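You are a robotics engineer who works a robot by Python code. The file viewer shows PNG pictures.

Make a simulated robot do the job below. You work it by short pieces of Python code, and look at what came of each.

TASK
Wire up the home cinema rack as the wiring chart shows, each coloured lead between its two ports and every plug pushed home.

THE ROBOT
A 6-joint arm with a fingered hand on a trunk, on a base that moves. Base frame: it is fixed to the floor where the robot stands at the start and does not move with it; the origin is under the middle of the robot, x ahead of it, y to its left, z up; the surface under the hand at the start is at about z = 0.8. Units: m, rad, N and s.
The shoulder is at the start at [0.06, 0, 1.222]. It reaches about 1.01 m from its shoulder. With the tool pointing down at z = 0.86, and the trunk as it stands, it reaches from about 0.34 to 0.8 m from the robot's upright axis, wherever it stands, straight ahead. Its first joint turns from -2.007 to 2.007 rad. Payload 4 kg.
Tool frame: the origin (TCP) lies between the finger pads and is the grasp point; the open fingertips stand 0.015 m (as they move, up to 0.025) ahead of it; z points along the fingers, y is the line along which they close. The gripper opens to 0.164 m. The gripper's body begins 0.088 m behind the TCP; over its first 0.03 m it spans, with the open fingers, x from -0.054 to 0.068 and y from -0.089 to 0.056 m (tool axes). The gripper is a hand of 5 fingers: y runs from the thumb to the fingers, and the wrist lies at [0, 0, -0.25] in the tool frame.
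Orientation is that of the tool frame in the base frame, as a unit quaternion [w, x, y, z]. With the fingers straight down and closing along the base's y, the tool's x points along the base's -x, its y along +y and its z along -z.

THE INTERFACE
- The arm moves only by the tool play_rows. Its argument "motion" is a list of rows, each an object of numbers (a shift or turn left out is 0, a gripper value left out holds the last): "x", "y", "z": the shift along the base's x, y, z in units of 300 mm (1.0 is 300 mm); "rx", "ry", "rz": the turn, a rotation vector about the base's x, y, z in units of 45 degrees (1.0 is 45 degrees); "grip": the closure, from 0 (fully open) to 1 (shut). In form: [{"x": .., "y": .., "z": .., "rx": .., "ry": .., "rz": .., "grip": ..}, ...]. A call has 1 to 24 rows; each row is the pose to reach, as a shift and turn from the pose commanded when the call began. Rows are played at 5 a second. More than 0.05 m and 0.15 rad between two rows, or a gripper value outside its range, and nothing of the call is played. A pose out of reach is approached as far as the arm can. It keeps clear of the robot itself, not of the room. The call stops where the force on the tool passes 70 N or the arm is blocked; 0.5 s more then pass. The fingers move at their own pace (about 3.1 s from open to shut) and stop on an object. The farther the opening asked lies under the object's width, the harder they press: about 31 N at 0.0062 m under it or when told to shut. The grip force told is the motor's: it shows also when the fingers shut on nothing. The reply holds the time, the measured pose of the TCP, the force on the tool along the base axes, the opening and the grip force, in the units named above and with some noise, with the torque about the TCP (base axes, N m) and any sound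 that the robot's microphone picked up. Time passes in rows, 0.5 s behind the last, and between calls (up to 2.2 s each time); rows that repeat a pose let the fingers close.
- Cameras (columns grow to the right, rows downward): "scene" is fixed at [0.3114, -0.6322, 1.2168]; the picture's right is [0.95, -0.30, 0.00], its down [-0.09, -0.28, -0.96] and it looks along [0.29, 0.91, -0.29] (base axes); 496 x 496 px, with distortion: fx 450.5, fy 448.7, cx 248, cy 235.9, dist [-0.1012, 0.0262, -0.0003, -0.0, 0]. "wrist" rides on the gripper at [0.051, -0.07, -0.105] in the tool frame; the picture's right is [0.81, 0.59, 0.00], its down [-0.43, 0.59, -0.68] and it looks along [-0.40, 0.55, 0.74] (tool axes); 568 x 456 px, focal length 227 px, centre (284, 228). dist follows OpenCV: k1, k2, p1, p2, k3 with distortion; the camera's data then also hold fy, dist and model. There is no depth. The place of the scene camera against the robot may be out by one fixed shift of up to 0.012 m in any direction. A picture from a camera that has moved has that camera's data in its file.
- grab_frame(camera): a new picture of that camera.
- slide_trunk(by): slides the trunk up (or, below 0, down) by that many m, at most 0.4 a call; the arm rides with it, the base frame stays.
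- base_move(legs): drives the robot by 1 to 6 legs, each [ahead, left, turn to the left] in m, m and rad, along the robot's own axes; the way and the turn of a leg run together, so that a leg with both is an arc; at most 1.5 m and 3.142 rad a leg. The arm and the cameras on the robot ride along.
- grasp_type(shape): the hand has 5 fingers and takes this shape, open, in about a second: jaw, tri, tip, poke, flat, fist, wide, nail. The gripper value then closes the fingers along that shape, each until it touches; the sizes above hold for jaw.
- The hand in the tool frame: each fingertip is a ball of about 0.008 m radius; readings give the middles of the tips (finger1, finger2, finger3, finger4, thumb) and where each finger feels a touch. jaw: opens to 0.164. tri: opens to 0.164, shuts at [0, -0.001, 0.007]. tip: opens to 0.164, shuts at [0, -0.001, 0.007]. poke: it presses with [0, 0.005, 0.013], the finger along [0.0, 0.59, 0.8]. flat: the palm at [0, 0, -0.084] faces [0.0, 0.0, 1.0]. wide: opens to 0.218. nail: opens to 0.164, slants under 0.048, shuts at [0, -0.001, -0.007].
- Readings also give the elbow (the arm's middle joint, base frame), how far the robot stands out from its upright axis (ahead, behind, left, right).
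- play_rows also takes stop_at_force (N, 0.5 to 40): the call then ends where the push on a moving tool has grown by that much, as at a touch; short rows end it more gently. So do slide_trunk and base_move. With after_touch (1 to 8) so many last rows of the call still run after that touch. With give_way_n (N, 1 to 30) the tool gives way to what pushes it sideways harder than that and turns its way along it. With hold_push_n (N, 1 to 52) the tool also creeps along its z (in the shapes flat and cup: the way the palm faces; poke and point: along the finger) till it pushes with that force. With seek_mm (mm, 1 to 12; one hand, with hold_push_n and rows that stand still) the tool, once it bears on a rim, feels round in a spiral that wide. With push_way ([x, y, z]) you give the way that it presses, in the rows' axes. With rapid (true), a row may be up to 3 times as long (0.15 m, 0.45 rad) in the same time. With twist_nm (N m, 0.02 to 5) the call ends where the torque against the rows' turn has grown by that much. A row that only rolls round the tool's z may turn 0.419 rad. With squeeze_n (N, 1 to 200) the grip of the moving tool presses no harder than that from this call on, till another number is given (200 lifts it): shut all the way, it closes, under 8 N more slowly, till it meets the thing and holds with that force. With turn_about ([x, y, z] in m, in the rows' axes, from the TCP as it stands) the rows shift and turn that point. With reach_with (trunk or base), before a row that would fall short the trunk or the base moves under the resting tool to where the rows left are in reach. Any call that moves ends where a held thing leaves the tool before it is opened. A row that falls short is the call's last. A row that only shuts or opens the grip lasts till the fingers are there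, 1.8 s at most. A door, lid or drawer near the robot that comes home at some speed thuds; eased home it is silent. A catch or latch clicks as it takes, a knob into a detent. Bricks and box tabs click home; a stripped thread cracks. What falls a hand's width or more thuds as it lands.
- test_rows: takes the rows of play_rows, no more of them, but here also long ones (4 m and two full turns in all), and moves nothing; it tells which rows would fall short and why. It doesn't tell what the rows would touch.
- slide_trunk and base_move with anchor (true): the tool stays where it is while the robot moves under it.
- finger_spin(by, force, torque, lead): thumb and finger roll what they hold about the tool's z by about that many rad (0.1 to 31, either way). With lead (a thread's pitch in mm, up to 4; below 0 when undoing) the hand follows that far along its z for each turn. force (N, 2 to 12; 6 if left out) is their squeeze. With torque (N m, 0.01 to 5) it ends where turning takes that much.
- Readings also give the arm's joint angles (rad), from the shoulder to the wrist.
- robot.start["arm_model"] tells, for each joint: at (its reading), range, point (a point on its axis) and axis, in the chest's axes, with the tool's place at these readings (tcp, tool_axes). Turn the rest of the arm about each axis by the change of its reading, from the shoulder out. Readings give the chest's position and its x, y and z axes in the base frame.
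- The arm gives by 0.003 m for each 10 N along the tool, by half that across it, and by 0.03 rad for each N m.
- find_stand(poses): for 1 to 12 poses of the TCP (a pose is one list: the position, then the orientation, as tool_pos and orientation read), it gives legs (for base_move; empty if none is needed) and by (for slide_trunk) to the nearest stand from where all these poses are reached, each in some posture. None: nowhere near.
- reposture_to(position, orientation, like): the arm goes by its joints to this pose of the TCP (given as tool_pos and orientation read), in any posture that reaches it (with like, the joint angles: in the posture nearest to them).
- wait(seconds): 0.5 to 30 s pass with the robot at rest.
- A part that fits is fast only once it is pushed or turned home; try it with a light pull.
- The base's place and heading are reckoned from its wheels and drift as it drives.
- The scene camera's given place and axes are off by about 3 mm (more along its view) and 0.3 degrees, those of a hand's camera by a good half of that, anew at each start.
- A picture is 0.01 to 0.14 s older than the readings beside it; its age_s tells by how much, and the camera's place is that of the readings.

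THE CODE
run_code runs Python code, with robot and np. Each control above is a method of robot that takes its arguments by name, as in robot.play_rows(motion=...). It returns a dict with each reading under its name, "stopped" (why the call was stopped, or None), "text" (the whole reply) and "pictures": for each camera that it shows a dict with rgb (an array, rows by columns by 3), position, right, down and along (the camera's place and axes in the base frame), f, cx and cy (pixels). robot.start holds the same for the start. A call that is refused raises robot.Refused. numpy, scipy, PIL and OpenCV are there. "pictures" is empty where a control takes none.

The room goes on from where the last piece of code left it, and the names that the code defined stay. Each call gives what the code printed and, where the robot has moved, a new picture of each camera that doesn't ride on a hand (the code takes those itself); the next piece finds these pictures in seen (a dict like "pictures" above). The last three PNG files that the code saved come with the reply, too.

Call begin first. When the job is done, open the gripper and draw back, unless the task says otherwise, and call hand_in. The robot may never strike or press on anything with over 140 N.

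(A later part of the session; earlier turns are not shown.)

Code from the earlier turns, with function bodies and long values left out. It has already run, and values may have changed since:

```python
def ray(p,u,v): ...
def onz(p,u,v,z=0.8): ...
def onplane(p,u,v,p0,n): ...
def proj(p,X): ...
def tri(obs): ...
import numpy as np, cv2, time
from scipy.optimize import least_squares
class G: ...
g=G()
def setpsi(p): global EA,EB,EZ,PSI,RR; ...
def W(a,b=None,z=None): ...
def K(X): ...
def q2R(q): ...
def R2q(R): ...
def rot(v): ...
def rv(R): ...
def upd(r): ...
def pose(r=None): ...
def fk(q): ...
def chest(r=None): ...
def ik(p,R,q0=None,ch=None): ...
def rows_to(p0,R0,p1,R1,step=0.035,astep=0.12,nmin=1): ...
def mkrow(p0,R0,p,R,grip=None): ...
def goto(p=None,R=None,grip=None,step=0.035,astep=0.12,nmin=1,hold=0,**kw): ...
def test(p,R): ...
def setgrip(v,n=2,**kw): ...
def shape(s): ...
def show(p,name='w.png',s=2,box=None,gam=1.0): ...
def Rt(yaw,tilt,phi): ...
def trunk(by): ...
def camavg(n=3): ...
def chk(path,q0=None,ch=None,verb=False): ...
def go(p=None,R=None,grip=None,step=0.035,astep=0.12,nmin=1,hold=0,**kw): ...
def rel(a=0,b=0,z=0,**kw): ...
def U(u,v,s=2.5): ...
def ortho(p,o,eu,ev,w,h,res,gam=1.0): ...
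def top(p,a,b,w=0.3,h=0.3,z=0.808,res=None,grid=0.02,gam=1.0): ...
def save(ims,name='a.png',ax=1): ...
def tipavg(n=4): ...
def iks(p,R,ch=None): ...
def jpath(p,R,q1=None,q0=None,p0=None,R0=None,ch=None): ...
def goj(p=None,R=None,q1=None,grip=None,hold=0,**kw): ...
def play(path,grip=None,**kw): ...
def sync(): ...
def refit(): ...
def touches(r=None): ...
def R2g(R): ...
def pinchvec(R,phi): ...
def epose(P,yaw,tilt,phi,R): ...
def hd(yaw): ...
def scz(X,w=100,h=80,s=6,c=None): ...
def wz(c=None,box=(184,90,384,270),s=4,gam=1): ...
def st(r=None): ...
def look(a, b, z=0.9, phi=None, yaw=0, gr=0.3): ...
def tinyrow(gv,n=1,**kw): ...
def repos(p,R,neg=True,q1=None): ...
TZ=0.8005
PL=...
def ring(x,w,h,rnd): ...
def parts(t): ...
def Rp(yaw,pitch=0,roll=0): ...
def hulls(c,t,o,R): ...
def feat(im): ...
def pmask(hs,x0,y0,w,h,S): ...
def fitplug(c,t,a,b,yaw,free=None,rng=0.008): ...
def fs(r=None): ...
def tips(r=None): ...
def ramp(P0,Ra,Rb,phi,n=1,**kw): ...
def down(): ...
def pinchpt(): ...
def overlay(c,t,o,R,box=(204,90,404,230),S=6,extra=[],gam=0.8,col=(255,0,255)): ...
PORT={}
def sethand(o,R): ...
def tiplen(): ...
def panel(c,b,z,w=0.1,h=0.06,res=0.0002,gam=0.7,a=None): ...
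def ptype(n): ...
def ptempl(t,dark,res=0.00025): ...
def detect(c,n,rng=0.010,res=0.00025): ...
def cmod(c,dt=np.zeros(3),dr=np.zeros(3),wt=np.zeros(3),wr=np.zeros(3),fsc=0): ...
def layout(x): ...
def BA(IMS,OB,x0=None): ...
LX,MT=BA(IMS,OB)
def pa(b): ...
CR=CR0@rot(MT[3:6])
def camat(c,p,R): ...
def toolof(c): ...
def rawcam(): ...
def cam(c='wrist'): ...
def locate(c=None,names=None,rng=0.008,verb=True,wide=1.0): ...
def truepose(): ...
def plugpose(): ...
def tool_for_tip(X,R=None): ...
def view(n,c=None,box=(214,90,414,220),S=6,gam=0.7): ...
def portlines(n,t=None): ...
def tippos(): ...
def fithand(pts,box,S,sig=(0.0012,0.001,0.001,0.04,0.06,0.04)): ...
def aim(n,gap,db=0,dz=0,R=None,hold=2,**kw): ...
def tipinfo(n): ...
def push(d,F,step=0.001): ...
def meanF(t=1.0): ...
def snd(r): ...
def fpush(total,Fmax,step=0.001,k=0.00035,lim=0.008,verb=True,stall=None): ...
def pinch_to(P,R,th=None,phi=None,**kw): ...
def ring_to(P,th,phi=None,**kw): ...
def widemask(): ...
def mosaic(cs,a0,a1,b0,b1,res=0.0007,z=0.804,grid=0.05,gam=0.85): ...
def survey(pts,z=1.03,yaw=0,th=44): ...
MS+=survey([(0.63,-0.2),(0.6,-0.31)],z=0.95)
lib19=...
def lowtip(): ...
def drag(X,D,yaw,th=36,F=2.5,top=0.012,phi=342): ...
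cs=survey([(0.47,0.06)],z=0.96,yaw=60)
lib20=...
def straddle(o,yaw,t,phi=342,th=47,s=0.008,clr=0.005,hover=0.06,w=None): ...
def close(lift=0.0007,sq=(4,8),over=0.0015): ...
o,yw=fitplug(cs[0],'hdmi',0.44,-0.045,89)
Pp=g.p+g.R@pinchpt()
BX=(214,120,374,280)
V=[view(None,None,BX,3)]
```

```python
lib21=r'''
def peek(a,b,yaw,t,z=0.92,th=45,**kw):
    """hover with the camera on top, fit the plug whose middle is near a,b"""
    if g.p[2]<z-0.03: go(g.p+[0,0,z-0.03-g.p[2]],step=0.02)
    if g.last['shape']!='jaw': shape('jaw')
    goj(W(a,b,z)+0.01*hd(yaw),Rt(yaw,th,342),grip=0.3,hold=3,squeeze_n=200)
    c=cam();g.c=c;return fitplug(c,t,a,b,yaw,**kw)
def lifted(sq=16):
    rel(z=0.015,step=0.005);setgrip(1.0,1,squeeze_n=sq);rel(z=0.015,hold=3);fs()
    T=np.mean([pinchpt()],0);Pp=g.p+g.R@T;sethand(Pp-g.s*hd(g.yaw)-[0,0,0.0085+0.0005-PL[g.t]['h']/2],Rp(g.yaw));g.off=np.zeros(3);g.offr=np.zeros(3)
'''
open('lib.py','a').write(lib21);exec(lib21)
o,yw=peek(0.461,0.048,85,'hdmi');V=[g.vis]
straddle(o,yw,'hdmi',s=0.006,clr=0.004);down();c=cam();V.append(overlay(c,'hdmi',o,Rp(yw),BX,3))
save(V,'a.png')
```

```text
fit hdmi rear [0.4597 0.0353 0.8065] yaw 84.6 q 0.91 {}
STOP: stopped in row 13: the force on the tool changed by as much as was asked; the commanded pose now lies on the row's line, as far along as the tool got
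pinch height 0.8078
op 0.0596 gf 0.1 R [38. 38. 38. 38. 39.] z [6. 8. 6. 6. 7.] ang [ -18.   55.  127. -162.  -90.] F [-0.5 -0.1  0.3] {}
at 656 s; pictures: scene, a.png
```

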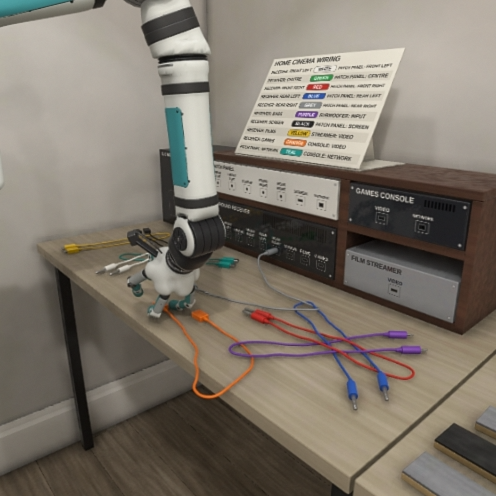

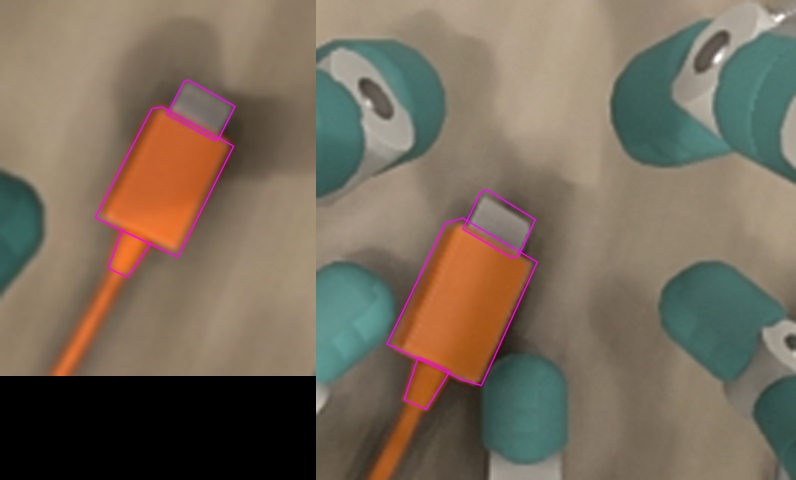

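```python
close(lift=0.0003);V=[wz(None,BX,3)]
lifted(16);V.append(view(None,None,BX,3))
setgrip(1.0,1,squeeze_n=28);fs();V.append(view(None,None,BX,3))
save(V,'a.png');save(scz(g.p,80,80,7),'b.png')
```

```text
op 0.0491 gf 1.9 R [30. 29. 30. 30. 31.] z [6. 6. 6. 7. 5.] ang [ -19.   54.  126. -160.  -91.] F [ 0.  -0.2  1.1] {2: [-20, 20, 7], 3: [-30, -4, 8]}
op 0.0491 gf 2.4 R [30. 29. 30. 30. 31.] z [6. 6. 6. 7. 5.] ang [ -19.   54.  126. -160.  -91.] F [ 0.1 -0.1  0.8] {2: [-21, 20, 7], 3: [-29, -4, 7]}
op 0.0387 gf 8.0 R [18. 17. 22. 23. 21.] z [1. 2. 4. 4. 3.] ang [ -17.   54.  114. -150.  -89.] F [ 0.1 -0.3  0.1] {2: [-11, 14, 4], 3: [-18, -7, 4]}
op 0.0363 gf 16.2 R [10. 13. 18. 21. 14.] z [-2. -1.  2.  2.  0.] ang [ -21.   52.  102. -140.  -92.] F [ 0.1 -0.1  0.1] {1: [4, 8, 4], 2: [-5, 12, 1], 3: [-12, -8, 2]}
op 0.0349 gf 28.1 R [ 1. 13. 15. 18. 14.] z [-10.  -1.   0.   2.  -1.] ang [-170.   44.   95. -134.  -87.] F [-0.2 -0.1 -0.4] {0: [-3, 4, -3], 1: [4, 8, 5], 2: [-2, 11, 0], 3: [-11, -10, 2], 4: [-4, -12, 7]}
at 676 s; pictures: scene, a.png, b.png
```

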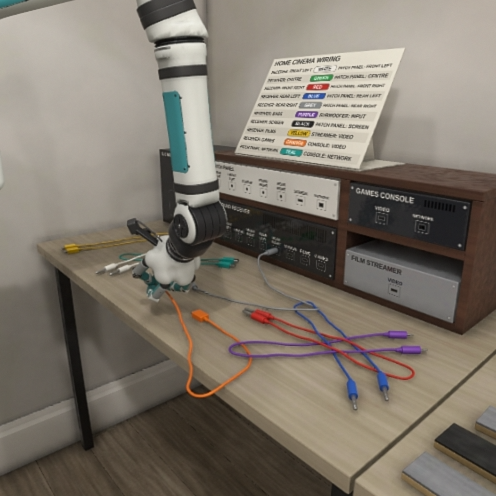

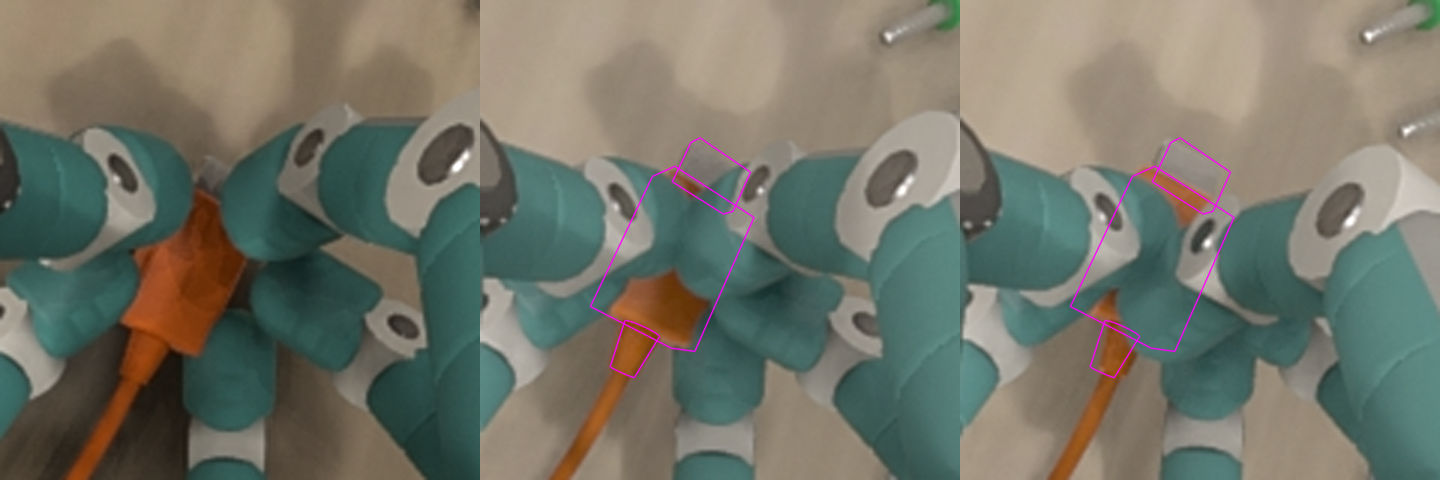

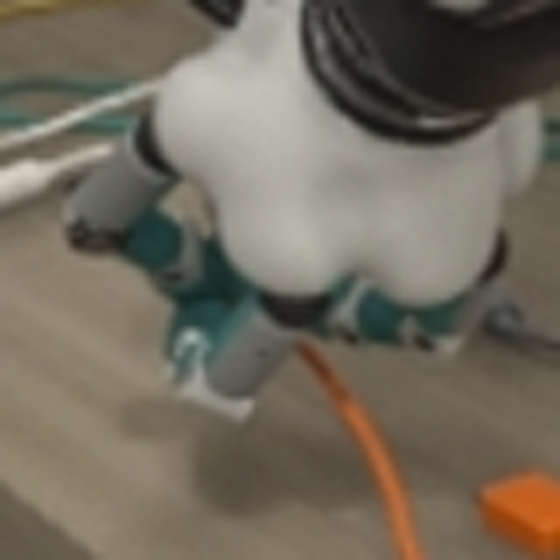

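```python
lib22=r'''
def carry(n,via=[],up=0.05,F=6,gap=0.012):
    r=None
    p1,R1=tool_for_tip(W(PORT[n])-0.075*EA+[0,0,0.025])
    wps=[(g.p+[0,0,up],g.R)]+via+[(p1,R1)]
    for p,R in wps:
        r=goj(p,R1 if R is None else R,stop_at_force=F)
        if r['stopped']: st();return False
    aim(n,0.03,hold=3);locate();aim(n,gap,hold=3);return True
def locate(c=None,names=None,rng=0.008,verb=True,wide=1.0):
    """camera fixed against the rack; sets g.off (map minus commanded)"""
    c=c or cam();c0=camat(c,g.p+g.off,rot(g.offr)@g.R);ob=[]
    for n in names or PORT:
        if n=='sub' and not getattr(g,'subok',0) and names is None: continue
        if np.linalg.norm(W(PORT[n])-c0['position'])>0.4 or n in getattr(g,'done',[]): continue
        d=detect(c0,n,rng)
        if d and d[1]>0.6: ob.append((n,d[0],d[1]))
    if not ob: print('no ports seen');return c0
    c1=camat(c,g.p,g.R);Rm=np.stack([c['right'],c['down'],c['along']],1);r0=rv(Rm@(g.R@CR).T)
    g.rh=getattr(g,'rh',[])[-3:]+[r0] if np.any(g.offr) else [r0];r0=np.mean(g.rh,0)
    def f(v):
        cc=cmod(c1,wt=v[:3],wr=v[3:])
        return np.r_[np.concatenate([(proj(cc,W(PORT[n]))-uv)/0.15 for n,uv,q in ob]),(cc['position']-c['position']-getattr(g,'bias',np.zeros(3)))/(.0012*wide),(v[3:]-r0)/np.array([.002,.002,.002*wide])]
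    s=least_squares(f,np.r_[np.zeros(3),r0],loss='soft_l1');cc=cmod(c1,wt=s.x[:3],wr=s.x[3:])
    p,R=toolof(cc);g.off=p-g.p;g.offr=rv(R@g.R.T);g.hist.append((c.get('raw'),ob));g.lastbias=cc['position']-c['position']
    if verb: print('loc',[o[0] for o in ob],'off',(K(g.off)*1e3).round(1),'rot',(K(g.offr)*1e3).round(1),'vs reading',(K(g.lastbias)*1e3).round(1),'res %.2f'%(np.abs(s.fun[:2*len(ob)]).max()*.15))
    g.cc=cc;return cc
'''
open('lib.py','a').write(lib22);exec(lib22)
g.done=['rRR']
Pp=g.p+g.R@pinchpt()
ok=carry('rGAMES',via=[(W(0.56,-0.02,0.93),Rt(45,47,342))],gap=0.010);fs()
c=camavg(3) if False else cam();locate(c);tipinfo('rGAMES')
BX=(234,130,344,260);save([view('rGAMES',c,BX,7),wz(c,BX,7,0.7)],'a.png')
```

```text
loc ['rSCREEN', 'rFILMS', 'rGAMES', 'sVID'] off [-0.1 -0.2 -1.1] rot [-2.8  5.2 -1.6] vs reading [ 0.6  0.3 -0.8] res 0.09
op 0.0336 gf 28.3 R [ 4. 12. 13. 21.  8.] z [-12.  -2.  -1.   1.  -4.] ang [ 147.   30.   88. -136.  -91.] F [0.3 0.2 0. ] {1: [5, 7, 3], 2: [0, 9, -1], 3: [-11, -10, 2], 4: [-3, -6, 1]}
loc ['rSCREEN', 'rFILMS', 'rGAMES', 'sVID'] off [ 0.   0.7 -0.8] rot [ 1.4  4.6 -2.5] vs reading [-0.2 -0.6  0.8] res 0.09
tip rel. port mm [-9.9  0.9  0.3] yaw -0.5 pitch 0.0
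at 694 s; pictures: scene, a.png
```

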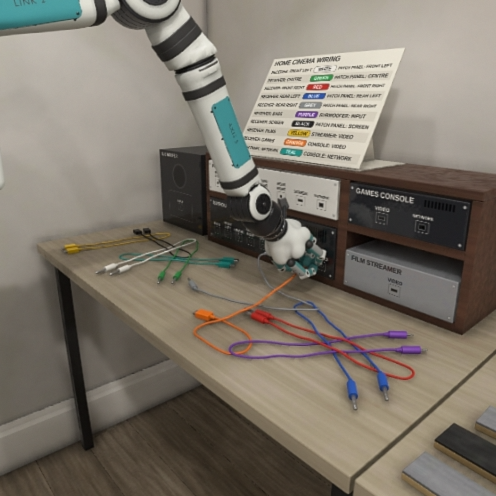

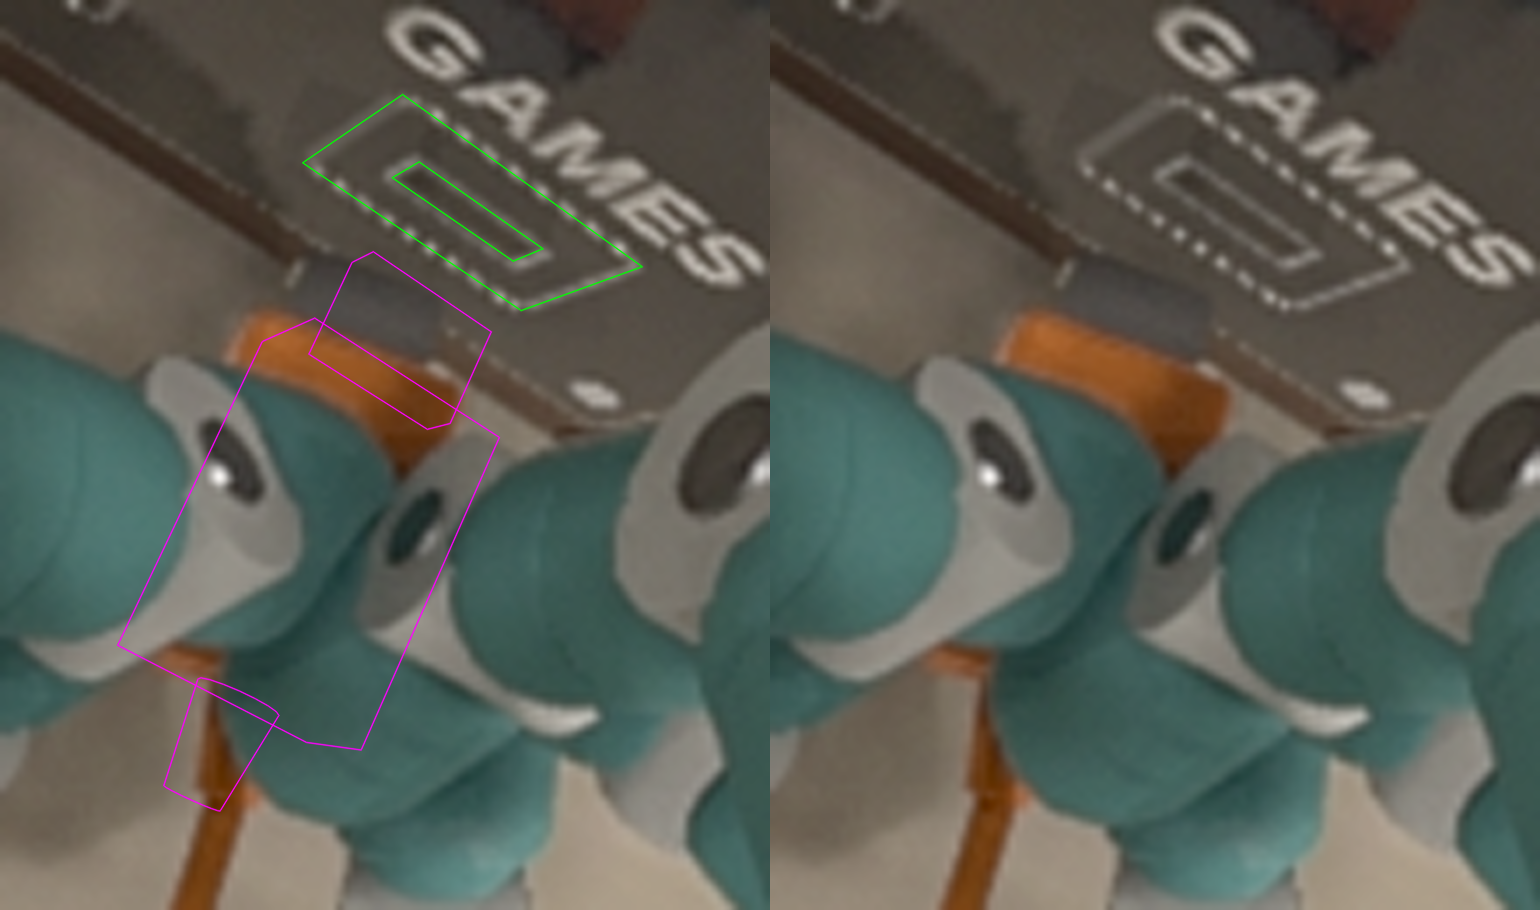

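```python
fithand([((.032,.0105,.006),255,311),((.032,-.0105,.006),463,391),((.042,.007,.00225),315,250),((.042,-.007,.00225),448,298),((-.010,0,0),228,790)],BX[:2],7,sig=(0.002,0.002,0.002,0.15,0.1,0.2))
v1=view('rGAMES',c,BX,7)
upd(robot.wait(seconds=3));fs();c2=cam();save([v1,view('rGAMES',c2,BX,7)],'a.png')
```

```text
shift mm [ 1.7 -1.1 -1.9] roll,down,left deg [-14.6   6.4   6.9] res [ 0.2  0.2  0.6 -0.1 -0.5 -0.2 -0.1  0.2 -0.2  0. ]
op 0.0336 gf 28.2 R [ 4. 12. 13. 21.  8.] z [-12.  -2.  -1.   1.  -4.] ang [ 147.   30.   88. -136.  -91.] F [-0.1 -0.1 -0.2] {1: [5, 6, 3], 2: [0, 9, -1], 3: [-10, -10, 2], 4: [-2, -6, 1]}
at 697 s; pictures: scene, a.png
```

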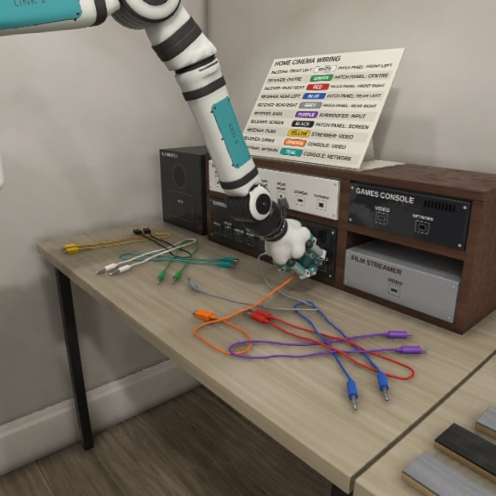

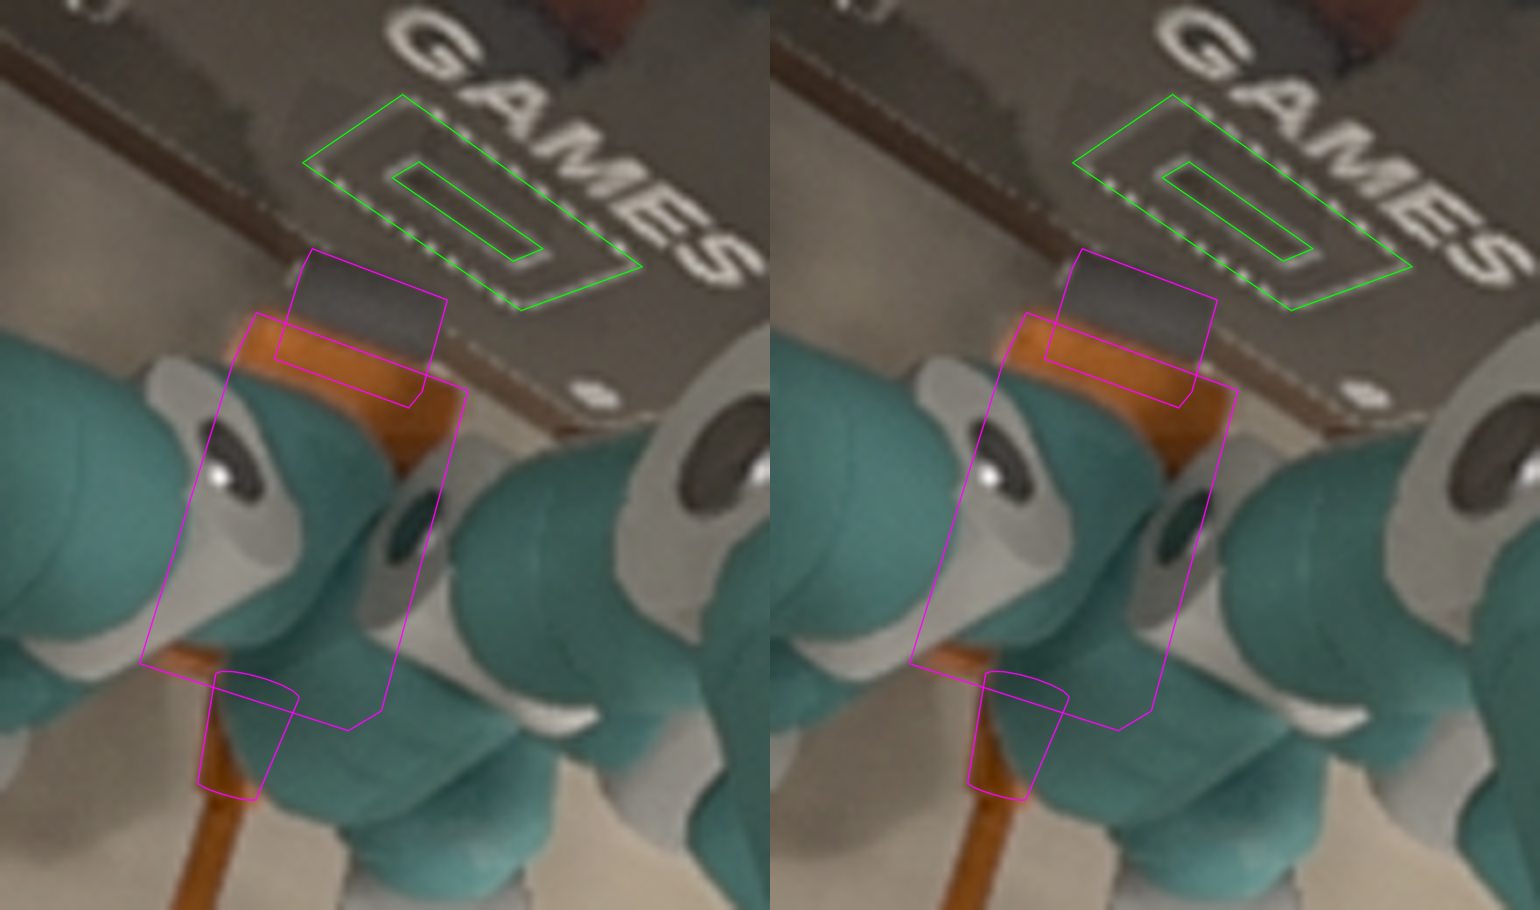

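```python
g.hR=g.hR@rot([np.radians(1.5),0,0])
aim('rGAMES',0.012,hold=3);locate();aim('rGAMES',0.005,hold=3);locate();aim('rGAMES',0.004,hold=3);c=cam();locate(c);tipinfo('rGAMES');st()
v1=view('rGAMES',c,BX,6)
r=push(0.011,2.0);print(meanF(),snd(r));c=cam();locate(c);tipinfo('rGAMES');fs()
save([v1,view('rGAMES',c,BX,6)],'a.png');save(wz(c,BX,6,0.7),'b.png')
```

```text
loc ['rSCREEN', 'rFILMS', 'rGAMES', 'sVID'] off [ 0.   0.6 -1. ] rot [-0.1  2.4  3. ] vs reading [ 1.7  0.  -0.5] res 0.06
loc ['rSCREEN', 'rFILMS', 'rGAMES', 'sVID'] off [-0.5 -0.  -0.3] rot [-1.3  1.   0.9] vs reading [0.7 0.  1.5] res 0.07
loc ['rSCREEN', 'rFILMS', 'rGAMES', 'sVID'] off [-0.4  0.5 -0.7] rot [-2.3 -0.2 -1.1] vs reading [-0.2 -0.4 -0.3] res 0.05
tip rel. port mm [-4.   0.4 -0.4] yaw -0.6 pitch 0.1
t 700.3 abz [ 0.7824 -0.082   0.8593] F [-0.1  0.3 -0.1] open 0.0336 gf 27.9 q [ 0.17  1.25  1.53 -0.34 -0.6   2.32]
  touch [None, [0.0054, 0.0075, 0.0041], [-0.0001, 0.0091, -0.001], [-0.0109, -0.0098, 0.0017], [-0.0033, -0.0064, 0.0001]]
STOP: stopped in row 9: the force on the tool changed by as much as was asked; the commanded pose now lies on the row's line, as far along as the tool got
went 6.7 F [-0.7  0.5  0.7] []
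[-0.9227 -0.0852 -0.24  ] {'stopped in row 9': "the force on the tool changed by as much as was asked; the commanded pose now lies on the row's line, as far along as the tool got"}
loc ['rSCREEN', 'rFILMS', 'rGAMES', 'sVID'] off [-0.7  0.3 -0.7] rot [-2.5 -2.5 -1.5] vs reading [-0.6 -2.3 -0.5] res 0.24
tip rel. port mm [ 2.5  0.2 -0.3] yaw -0.6 pitch 0.2
op 0.0337 gf 28.0 R [ 4. 12. 13. 21.  8.] z [-12.  -2.  -1.   1.  -4.] ang [ 147.   30.   88. -136.  -91.] F [-0.9 -0.1 -0.2] {1: [4, 7, 3], 2: [0, 9, -1], 3: [-12, -10, 2], 4: [-2, -7, -1]}
at 704 s; pictures: scene, a.png, b.png
```

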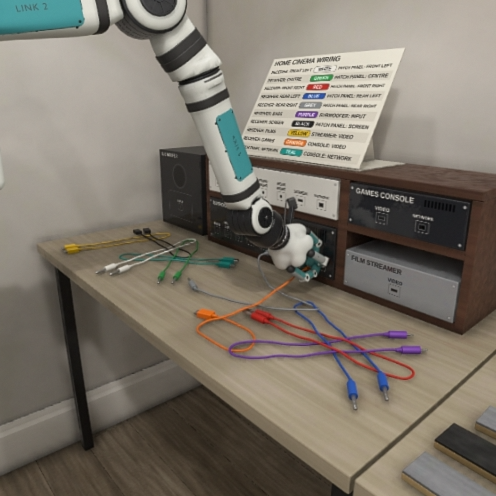

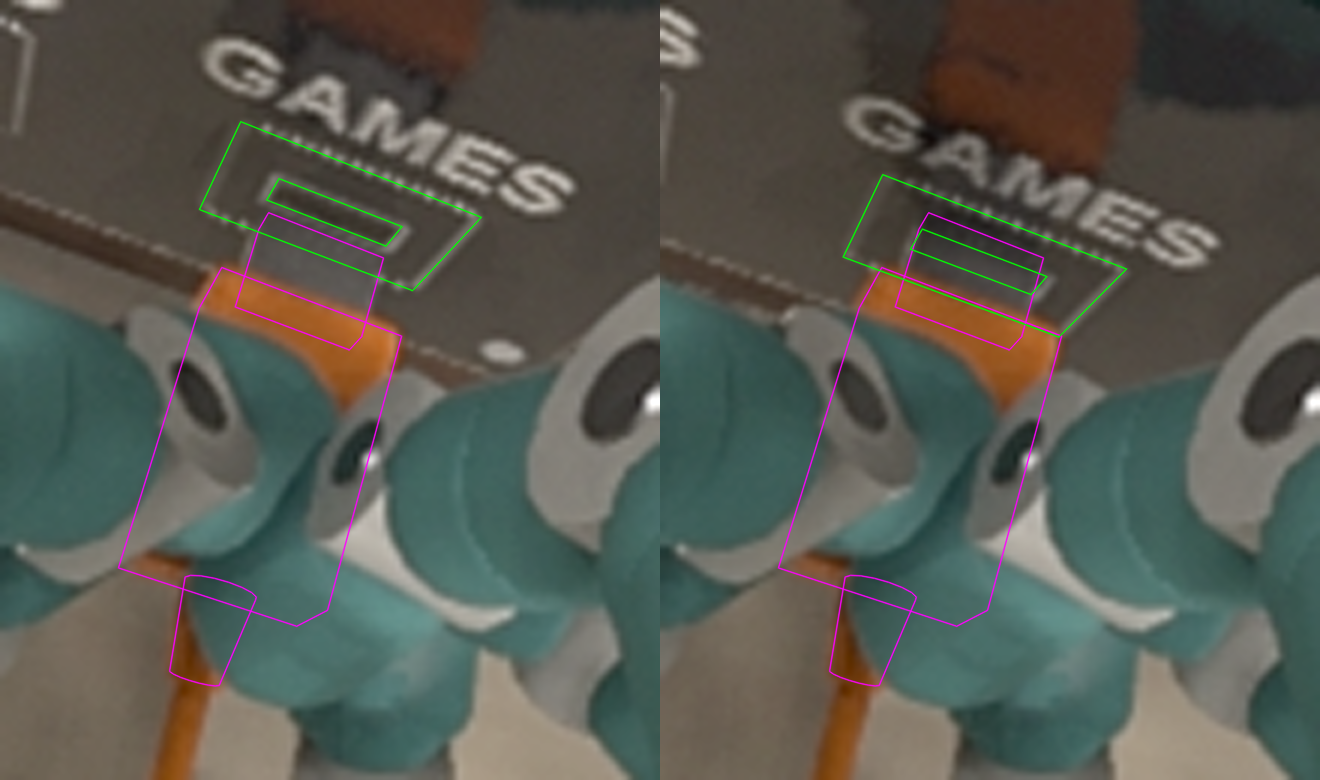

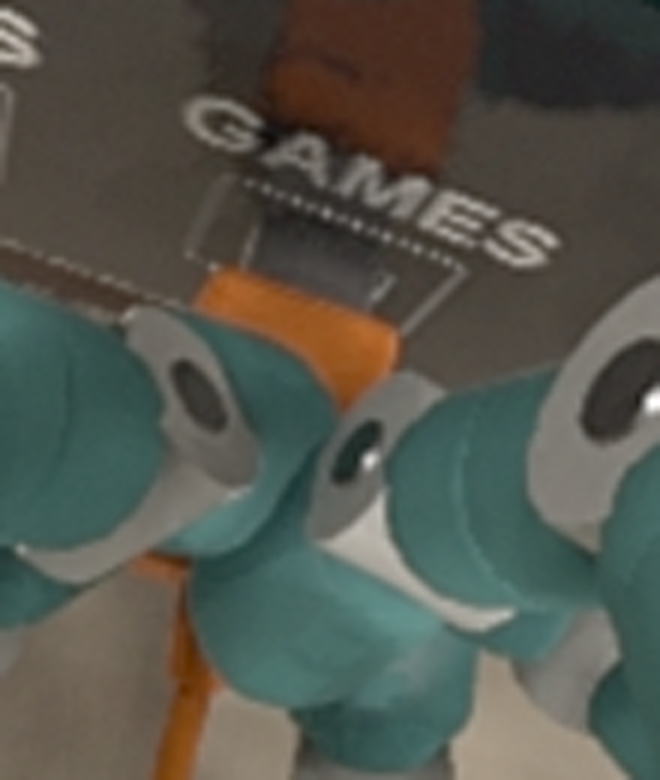

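```python
def snd(r): return r.get('heard')
open('lib.py','a').write("\ndef snd(r): return r.get('heard')\n")
r,F,d=fpush(0.005,4,step=0.0007,k=0.0002,lim=0.002);c=cam();locate(c);tipinfo('rGAMES');fs()
save([view('rGAMES',c,BX,6),wz(c,BX,6,0.7)],'a.png')
```

```text
1:1.1/0.1/-0.0 1:2.3/0.8/-0.1 2:5.4/0.1/0.8 lat [0.2 0. ]
loc ['rSCREEN', 'rFILMS', 'sVID'] off [-2.4 -0.5 -1.6] rot [-3.6 -3.  -2.6] vs reading [ 1.1 -0.5  0.2] res 0.03
tip rel. port mm [ 2.9 -0.5 -1.2] yaw -0.6 pitch 0.2
op 0.0335 gf 28.0 R [ 4. 11. 13. 21.  8.] z [-12.  -2.  -1.   1.  -4.] ang [ 147.   34.   88. -136.  -91.] F [-5.4  0.1  0.8] {1: [4, 6, 3], 2: [0, 9, -1], 3: [-11, -10, 2], 4: [-3, -6, 0]}
at 707 s; pictures: scene, a.png
```

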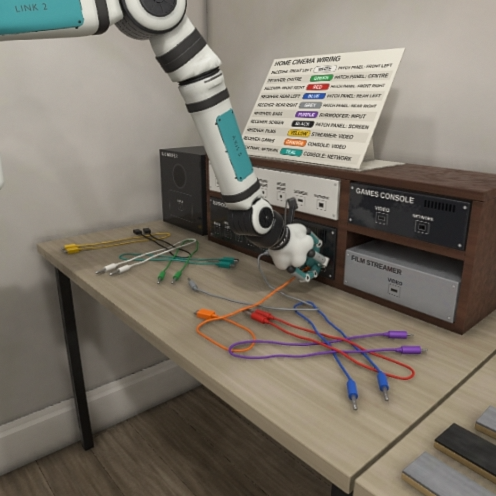

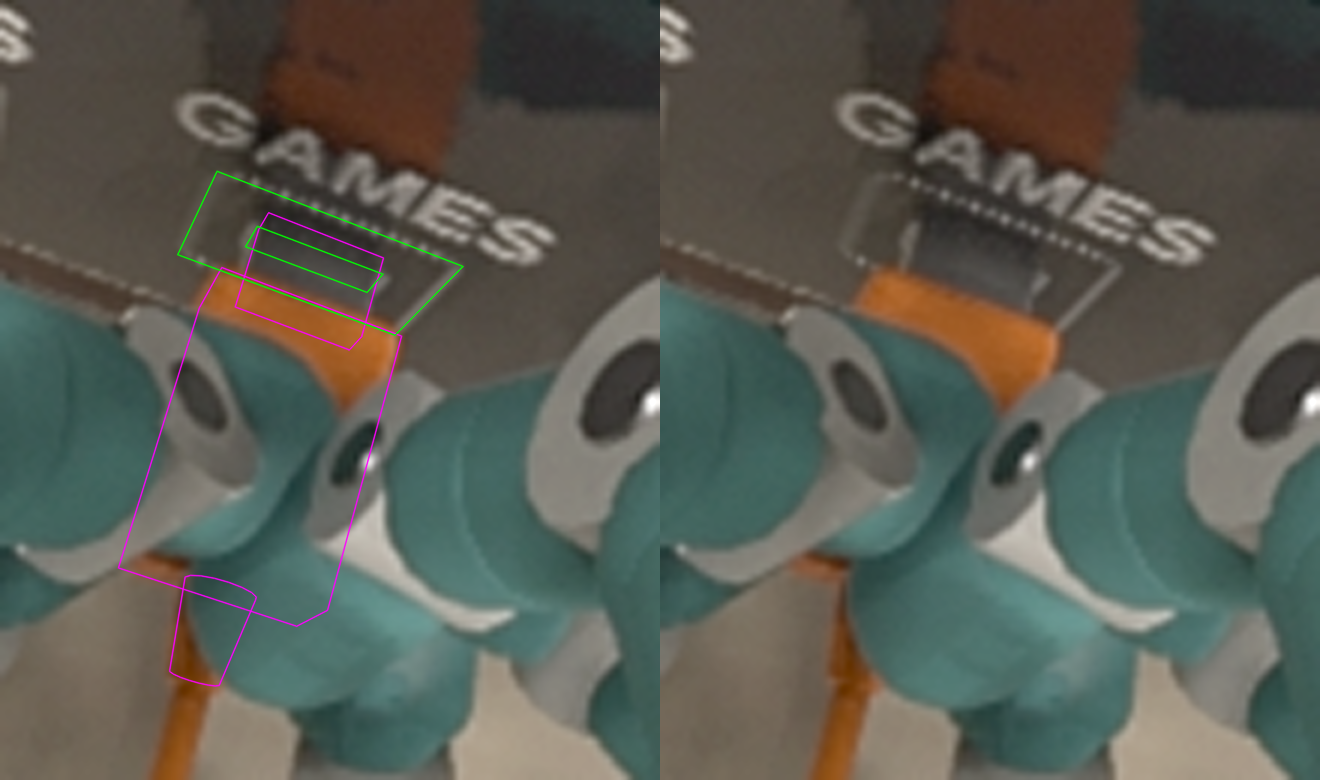

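```python
def mv(a=0,b=0,z=0): return K(play([(g.p+W(a,b,z),g.R)]*6)['mean force']).round(1)
open('lib.py','a').write("\ndef mv(a=0,b=0,z=0): return K(play([(g.p+W(a,b,z),g.R)]*6)['mean force']).round(1)\n")
print(mv(a=-0.0015));print('up',mv(z=0.0015));print('down',mv(z=-0.003));print('mid',mv(z=0.0015))
```

```text
[-3.  -0.4  0.3]
up [-2.6  0.2 -0.8]
down [-0.4 -0.2  0.1]
mid [-1.2  0.1 -0.2]
at 713 s; pictures: scene
```

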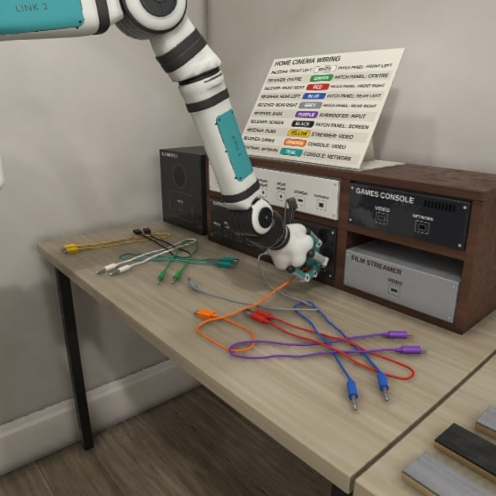

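```python
for i in range(4):
    print(i,mv(z=-0.0013),mv(a=0.0005))
c=cam();locate(c);tipinfo('rGAMES');fs()
save([view('rGAMES',c,BX,6),wz(c,BX,6,0.7)],'a.png')
```

```text
0 [-1.7  0.2  0.2] [-4.   0.3  0.7]
1 [-3.2  0.   0.4] [-4.   0.3  0.5]
2 [-4.8  0.4  1.1] [-4.7  0.5  1.2]
3 [-2.7 -0.9  0.2] [-2.6 -1.1  0.1]
loc ['rSCREEN', 'rFILMS', 'sVID'] off [-1.7 -1.1 -0.5] rot [-3.1 -2.8 -2.1] vs reading [ 0.1 -1.8  0.6] res 0.06
tip rel. port mm [ 4.1 -1.  -5.4] yaw -0.6 pitch 0.2
op 0.0332 gf 28.3 R [ 4. 11. 13. 19.  8.] z [-12.  -2.  -1.   1.  -4.] ang [ 147.   34.   88. -133.  -91.] F [-2.6 -1.1  0.1] {1: [5, 7, 3], 2: [0, 8, 0], 3: [-11, -9, 1]}
at 723 s; pictures: scene, a.png
```

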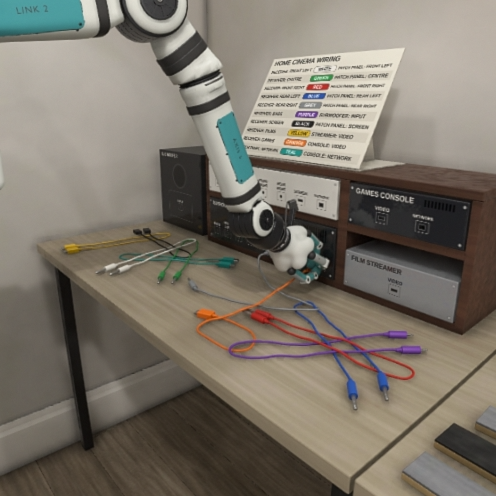

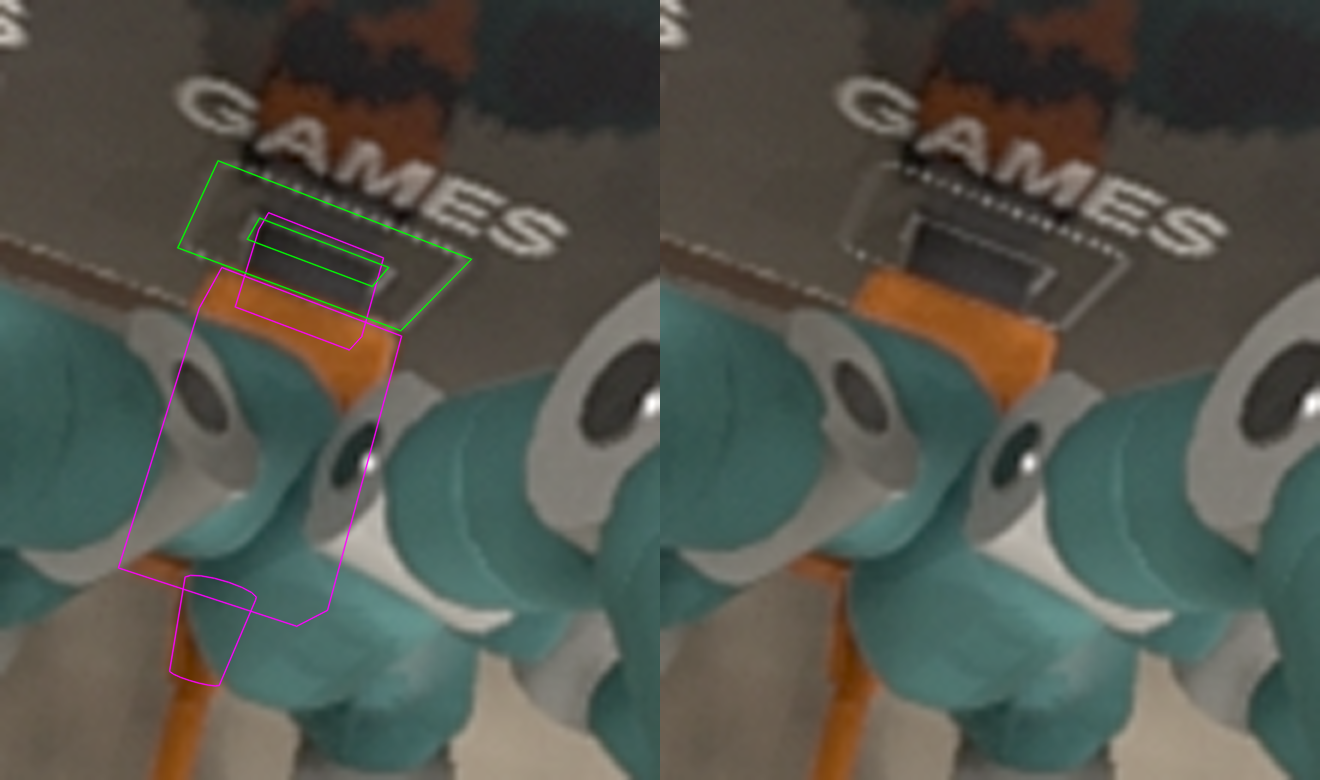

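```python
r,F,d=fpush(0.018,20,k=0.0003,lim=0.005);c=cam();locate(c);tipinfo('rGAMES');fs()
save([view('rGAMES',c,BX,6),wz(c,BX,6,0.7)],'a.png')
```

```text
1:4.6/-1.7/0.5 2:6.0/-1.4/1.2 3:8.0/-1.6/0.3 4:7.6/-1.3/1.1 5:8.7/-1.1/0.6 6:9.2/-0.4/0.5 7:10.0/-0.1/0.8 8:12.0/-0.3/1.5 9:8.6/0.4/-0.3 10:9.3/-0.1/-0.3snap lat [-2.1  1.9]
no ports seen
tip rel. port mm [14.1 -3.1 -3.5] yaw -0.6 pitch 0.2
op 0.0332 gf 28.1 R [ 5. 11. 13. 20.  8.] z [-13.  -2.  -1.   1.  -3.] ang [ 145.   34.   88. -136.  -87.] F [-9.3 -0.1 -0.3] {1: [4, 7, 3], 2: [0, 9, -1], 3: [-11, -10, 3]}
at 736 s; pictures: scene, a.png
```

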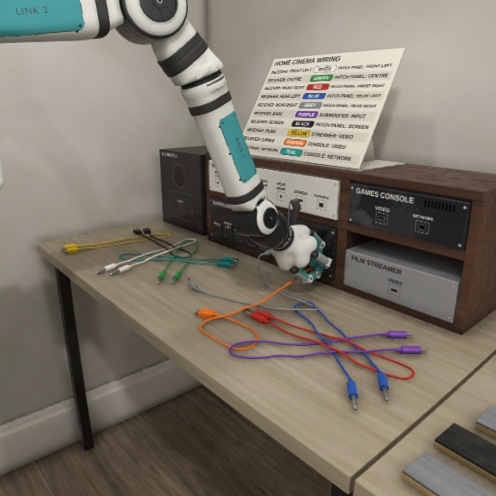

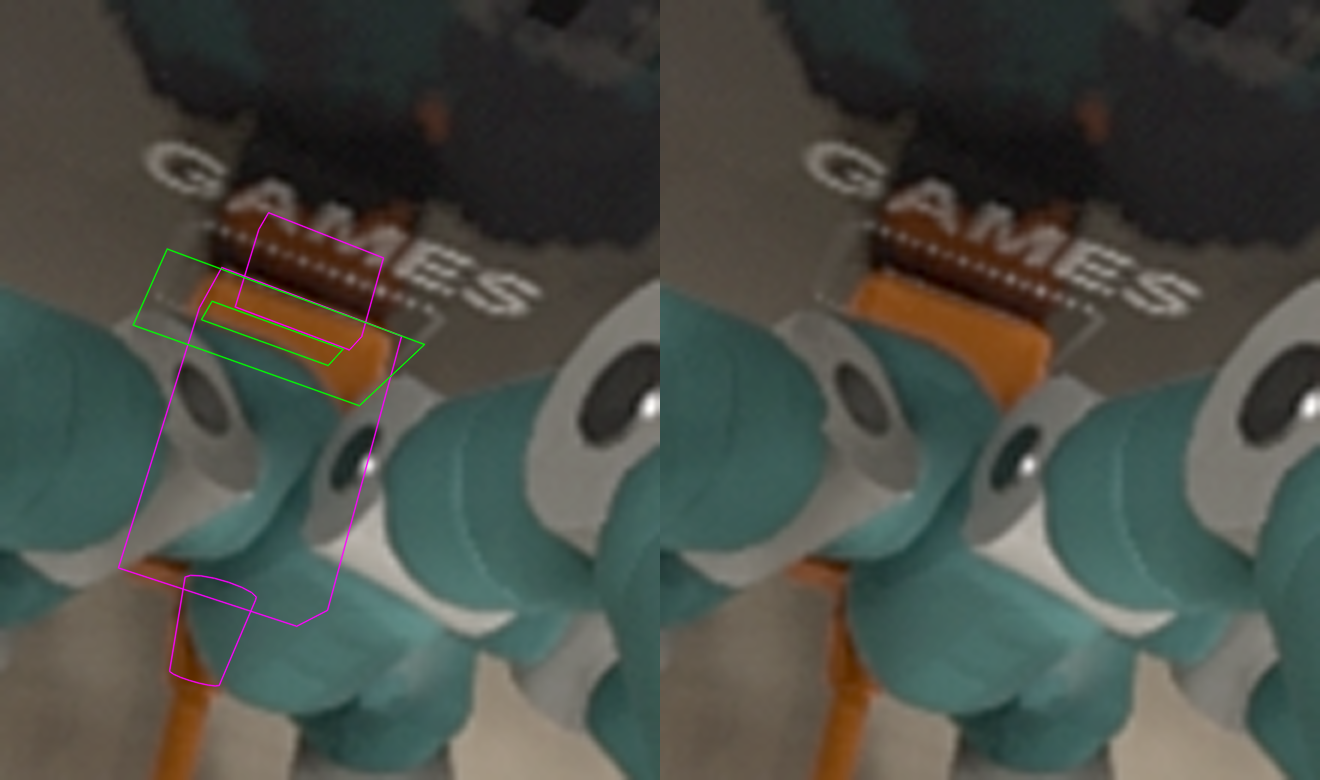

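```python
lib23=r'''
def seat(Fmax=15,tot=0.006):
    return fpush(tot,Fmax,lim=0.002,k=0.0002)
def letgo(R=None):
    R=R or (g.w/2+0.011)/0.588
    p0=g.p.copy();path=[(p0+W(a,0,z),g.R) for a,z in [(0,0),(-0.001,0.001),(-0.004,0.003),(-0.008,0.005),(-0.012,0.007),(-0.015,0.008),(-0.015,0.008),(-0.015,0.008)]]
    r=play(path,R2g(R),squeeze_n=3);fs();rel(a=-0.015,z=0.004,hold=2,step=0.006);fs()
def check(n,t,gap=0.0,box=(214,110,364,280),S=5):
    c=cam();cc=locate(c);X=W(PORT[n]);g.t=t
    return overlay(cc,t,X-(0.032+gap)*EA,Rp(np.degrees(-LX[1])),box,S,portlines(n))
'''
open('lib.py','a').write(lib23);exec(lib23)
seat();letgo();save([check('rGAMES','hdmi'),scz(W(PORT['rGAMES']),80,80,7)],'a.png')
```

```text
1:9.8/-0.4/0.8 2:12.0/-0.7/1.7 3:13.4/0.1/0.6 4:15.7/0.3/0.8 lat [-0.2  0.6]
op 0.0575 gf 0.0 R [38. 36. 36. 37. 36.] z [7. 6. 7. 7. 8.] ang [ -17.   53.  125. -161.  -90.] F [-11.3   0.4  -3.6] {0: [42, -18, 13]}
op 0.0575 gf 0.1 R [39. 36. 36. 37. 36.] z [7. 6. 7. 7. 8.] ang [ -19.   53.  125. -161.  -90.] F [-0.3  0.1  0.1] {}
loc ['rSCREEN', 'sVID'] off [-0.2 -0.7 -1.1] rot [-4.2 -1.5  3.1] vs reading [ 0.9 -0.3 -1.3] res 0.04
at 746 s; pictures: scene, a.png
```

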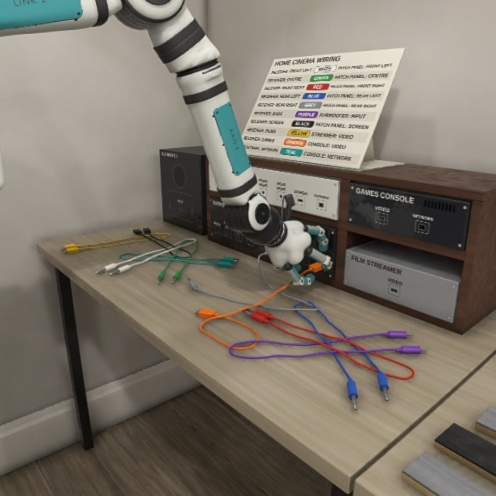

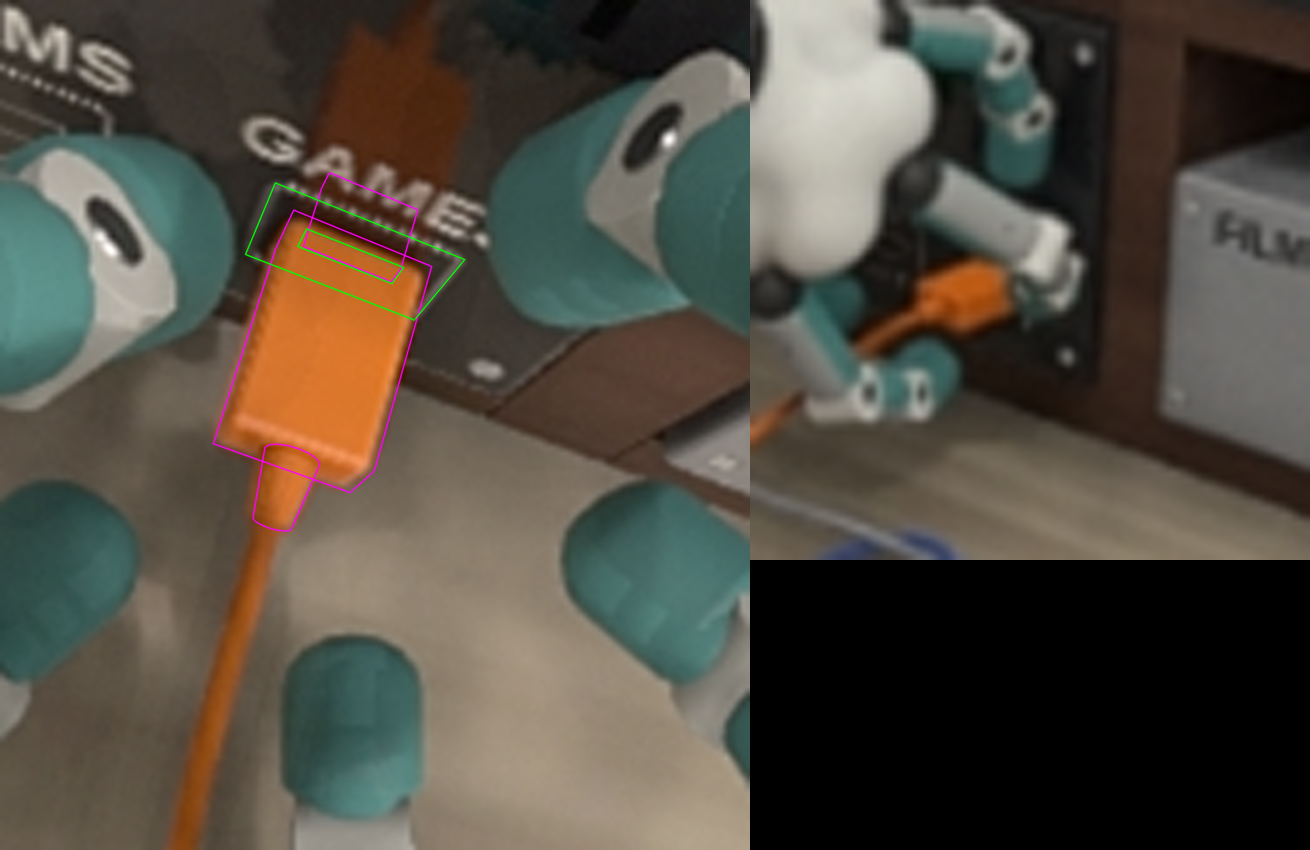

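```python
lib24=r'''
def letgo(R=None):
    R=R or (g.w/2+0.0085)/0.588
    p0=g.p.copy();path=[(p0+W(a,0,z),g.R) for a,z in [(-0.001,0.0005),(-0.004,0.002),(-0.010,0.005),(-0.016,0.007),(-0.021,0.008),(-0.024,0.008),(-0.024,0.008),(-0.024,0.008)]]
    r=play(path,R2g(R),squeeze_n=3);fs();rel(a=-0.008,z=0.004,grip=R2g(R+0.006),hold=2,step=0.006)
def away(a=-0.09,z=0.1):
    rel(a=-0.012,z=0.02,step=0.01,stop_at_force=4)
    p=g.p+W(a,0,z);p[2]=min(p[2],1.06);go(p,Rt(0,45,342),stop_at_force=5);st()
'''
open('lib.py','a').write(lib24);exec(lib24)
g.done.append('rGAMES');away()
MS=survey([(0.6,-0.2),(0.5,-0.1),(0.58,0.05)])
save(mosaic(MS,0.37,0.84,-0.5,0.2,res=0.0006),'a.png')
```

```text
t 753.6 abz [ 0.6729 -0.0847  0.9895] F [ 0.7 -0.1 -0.1] open 0.0569 gf 0.0 q [ 0.18  0.74  2.05 -0.32 -0.44  2.05]
at 760 s; pictures: scene, a.png
```

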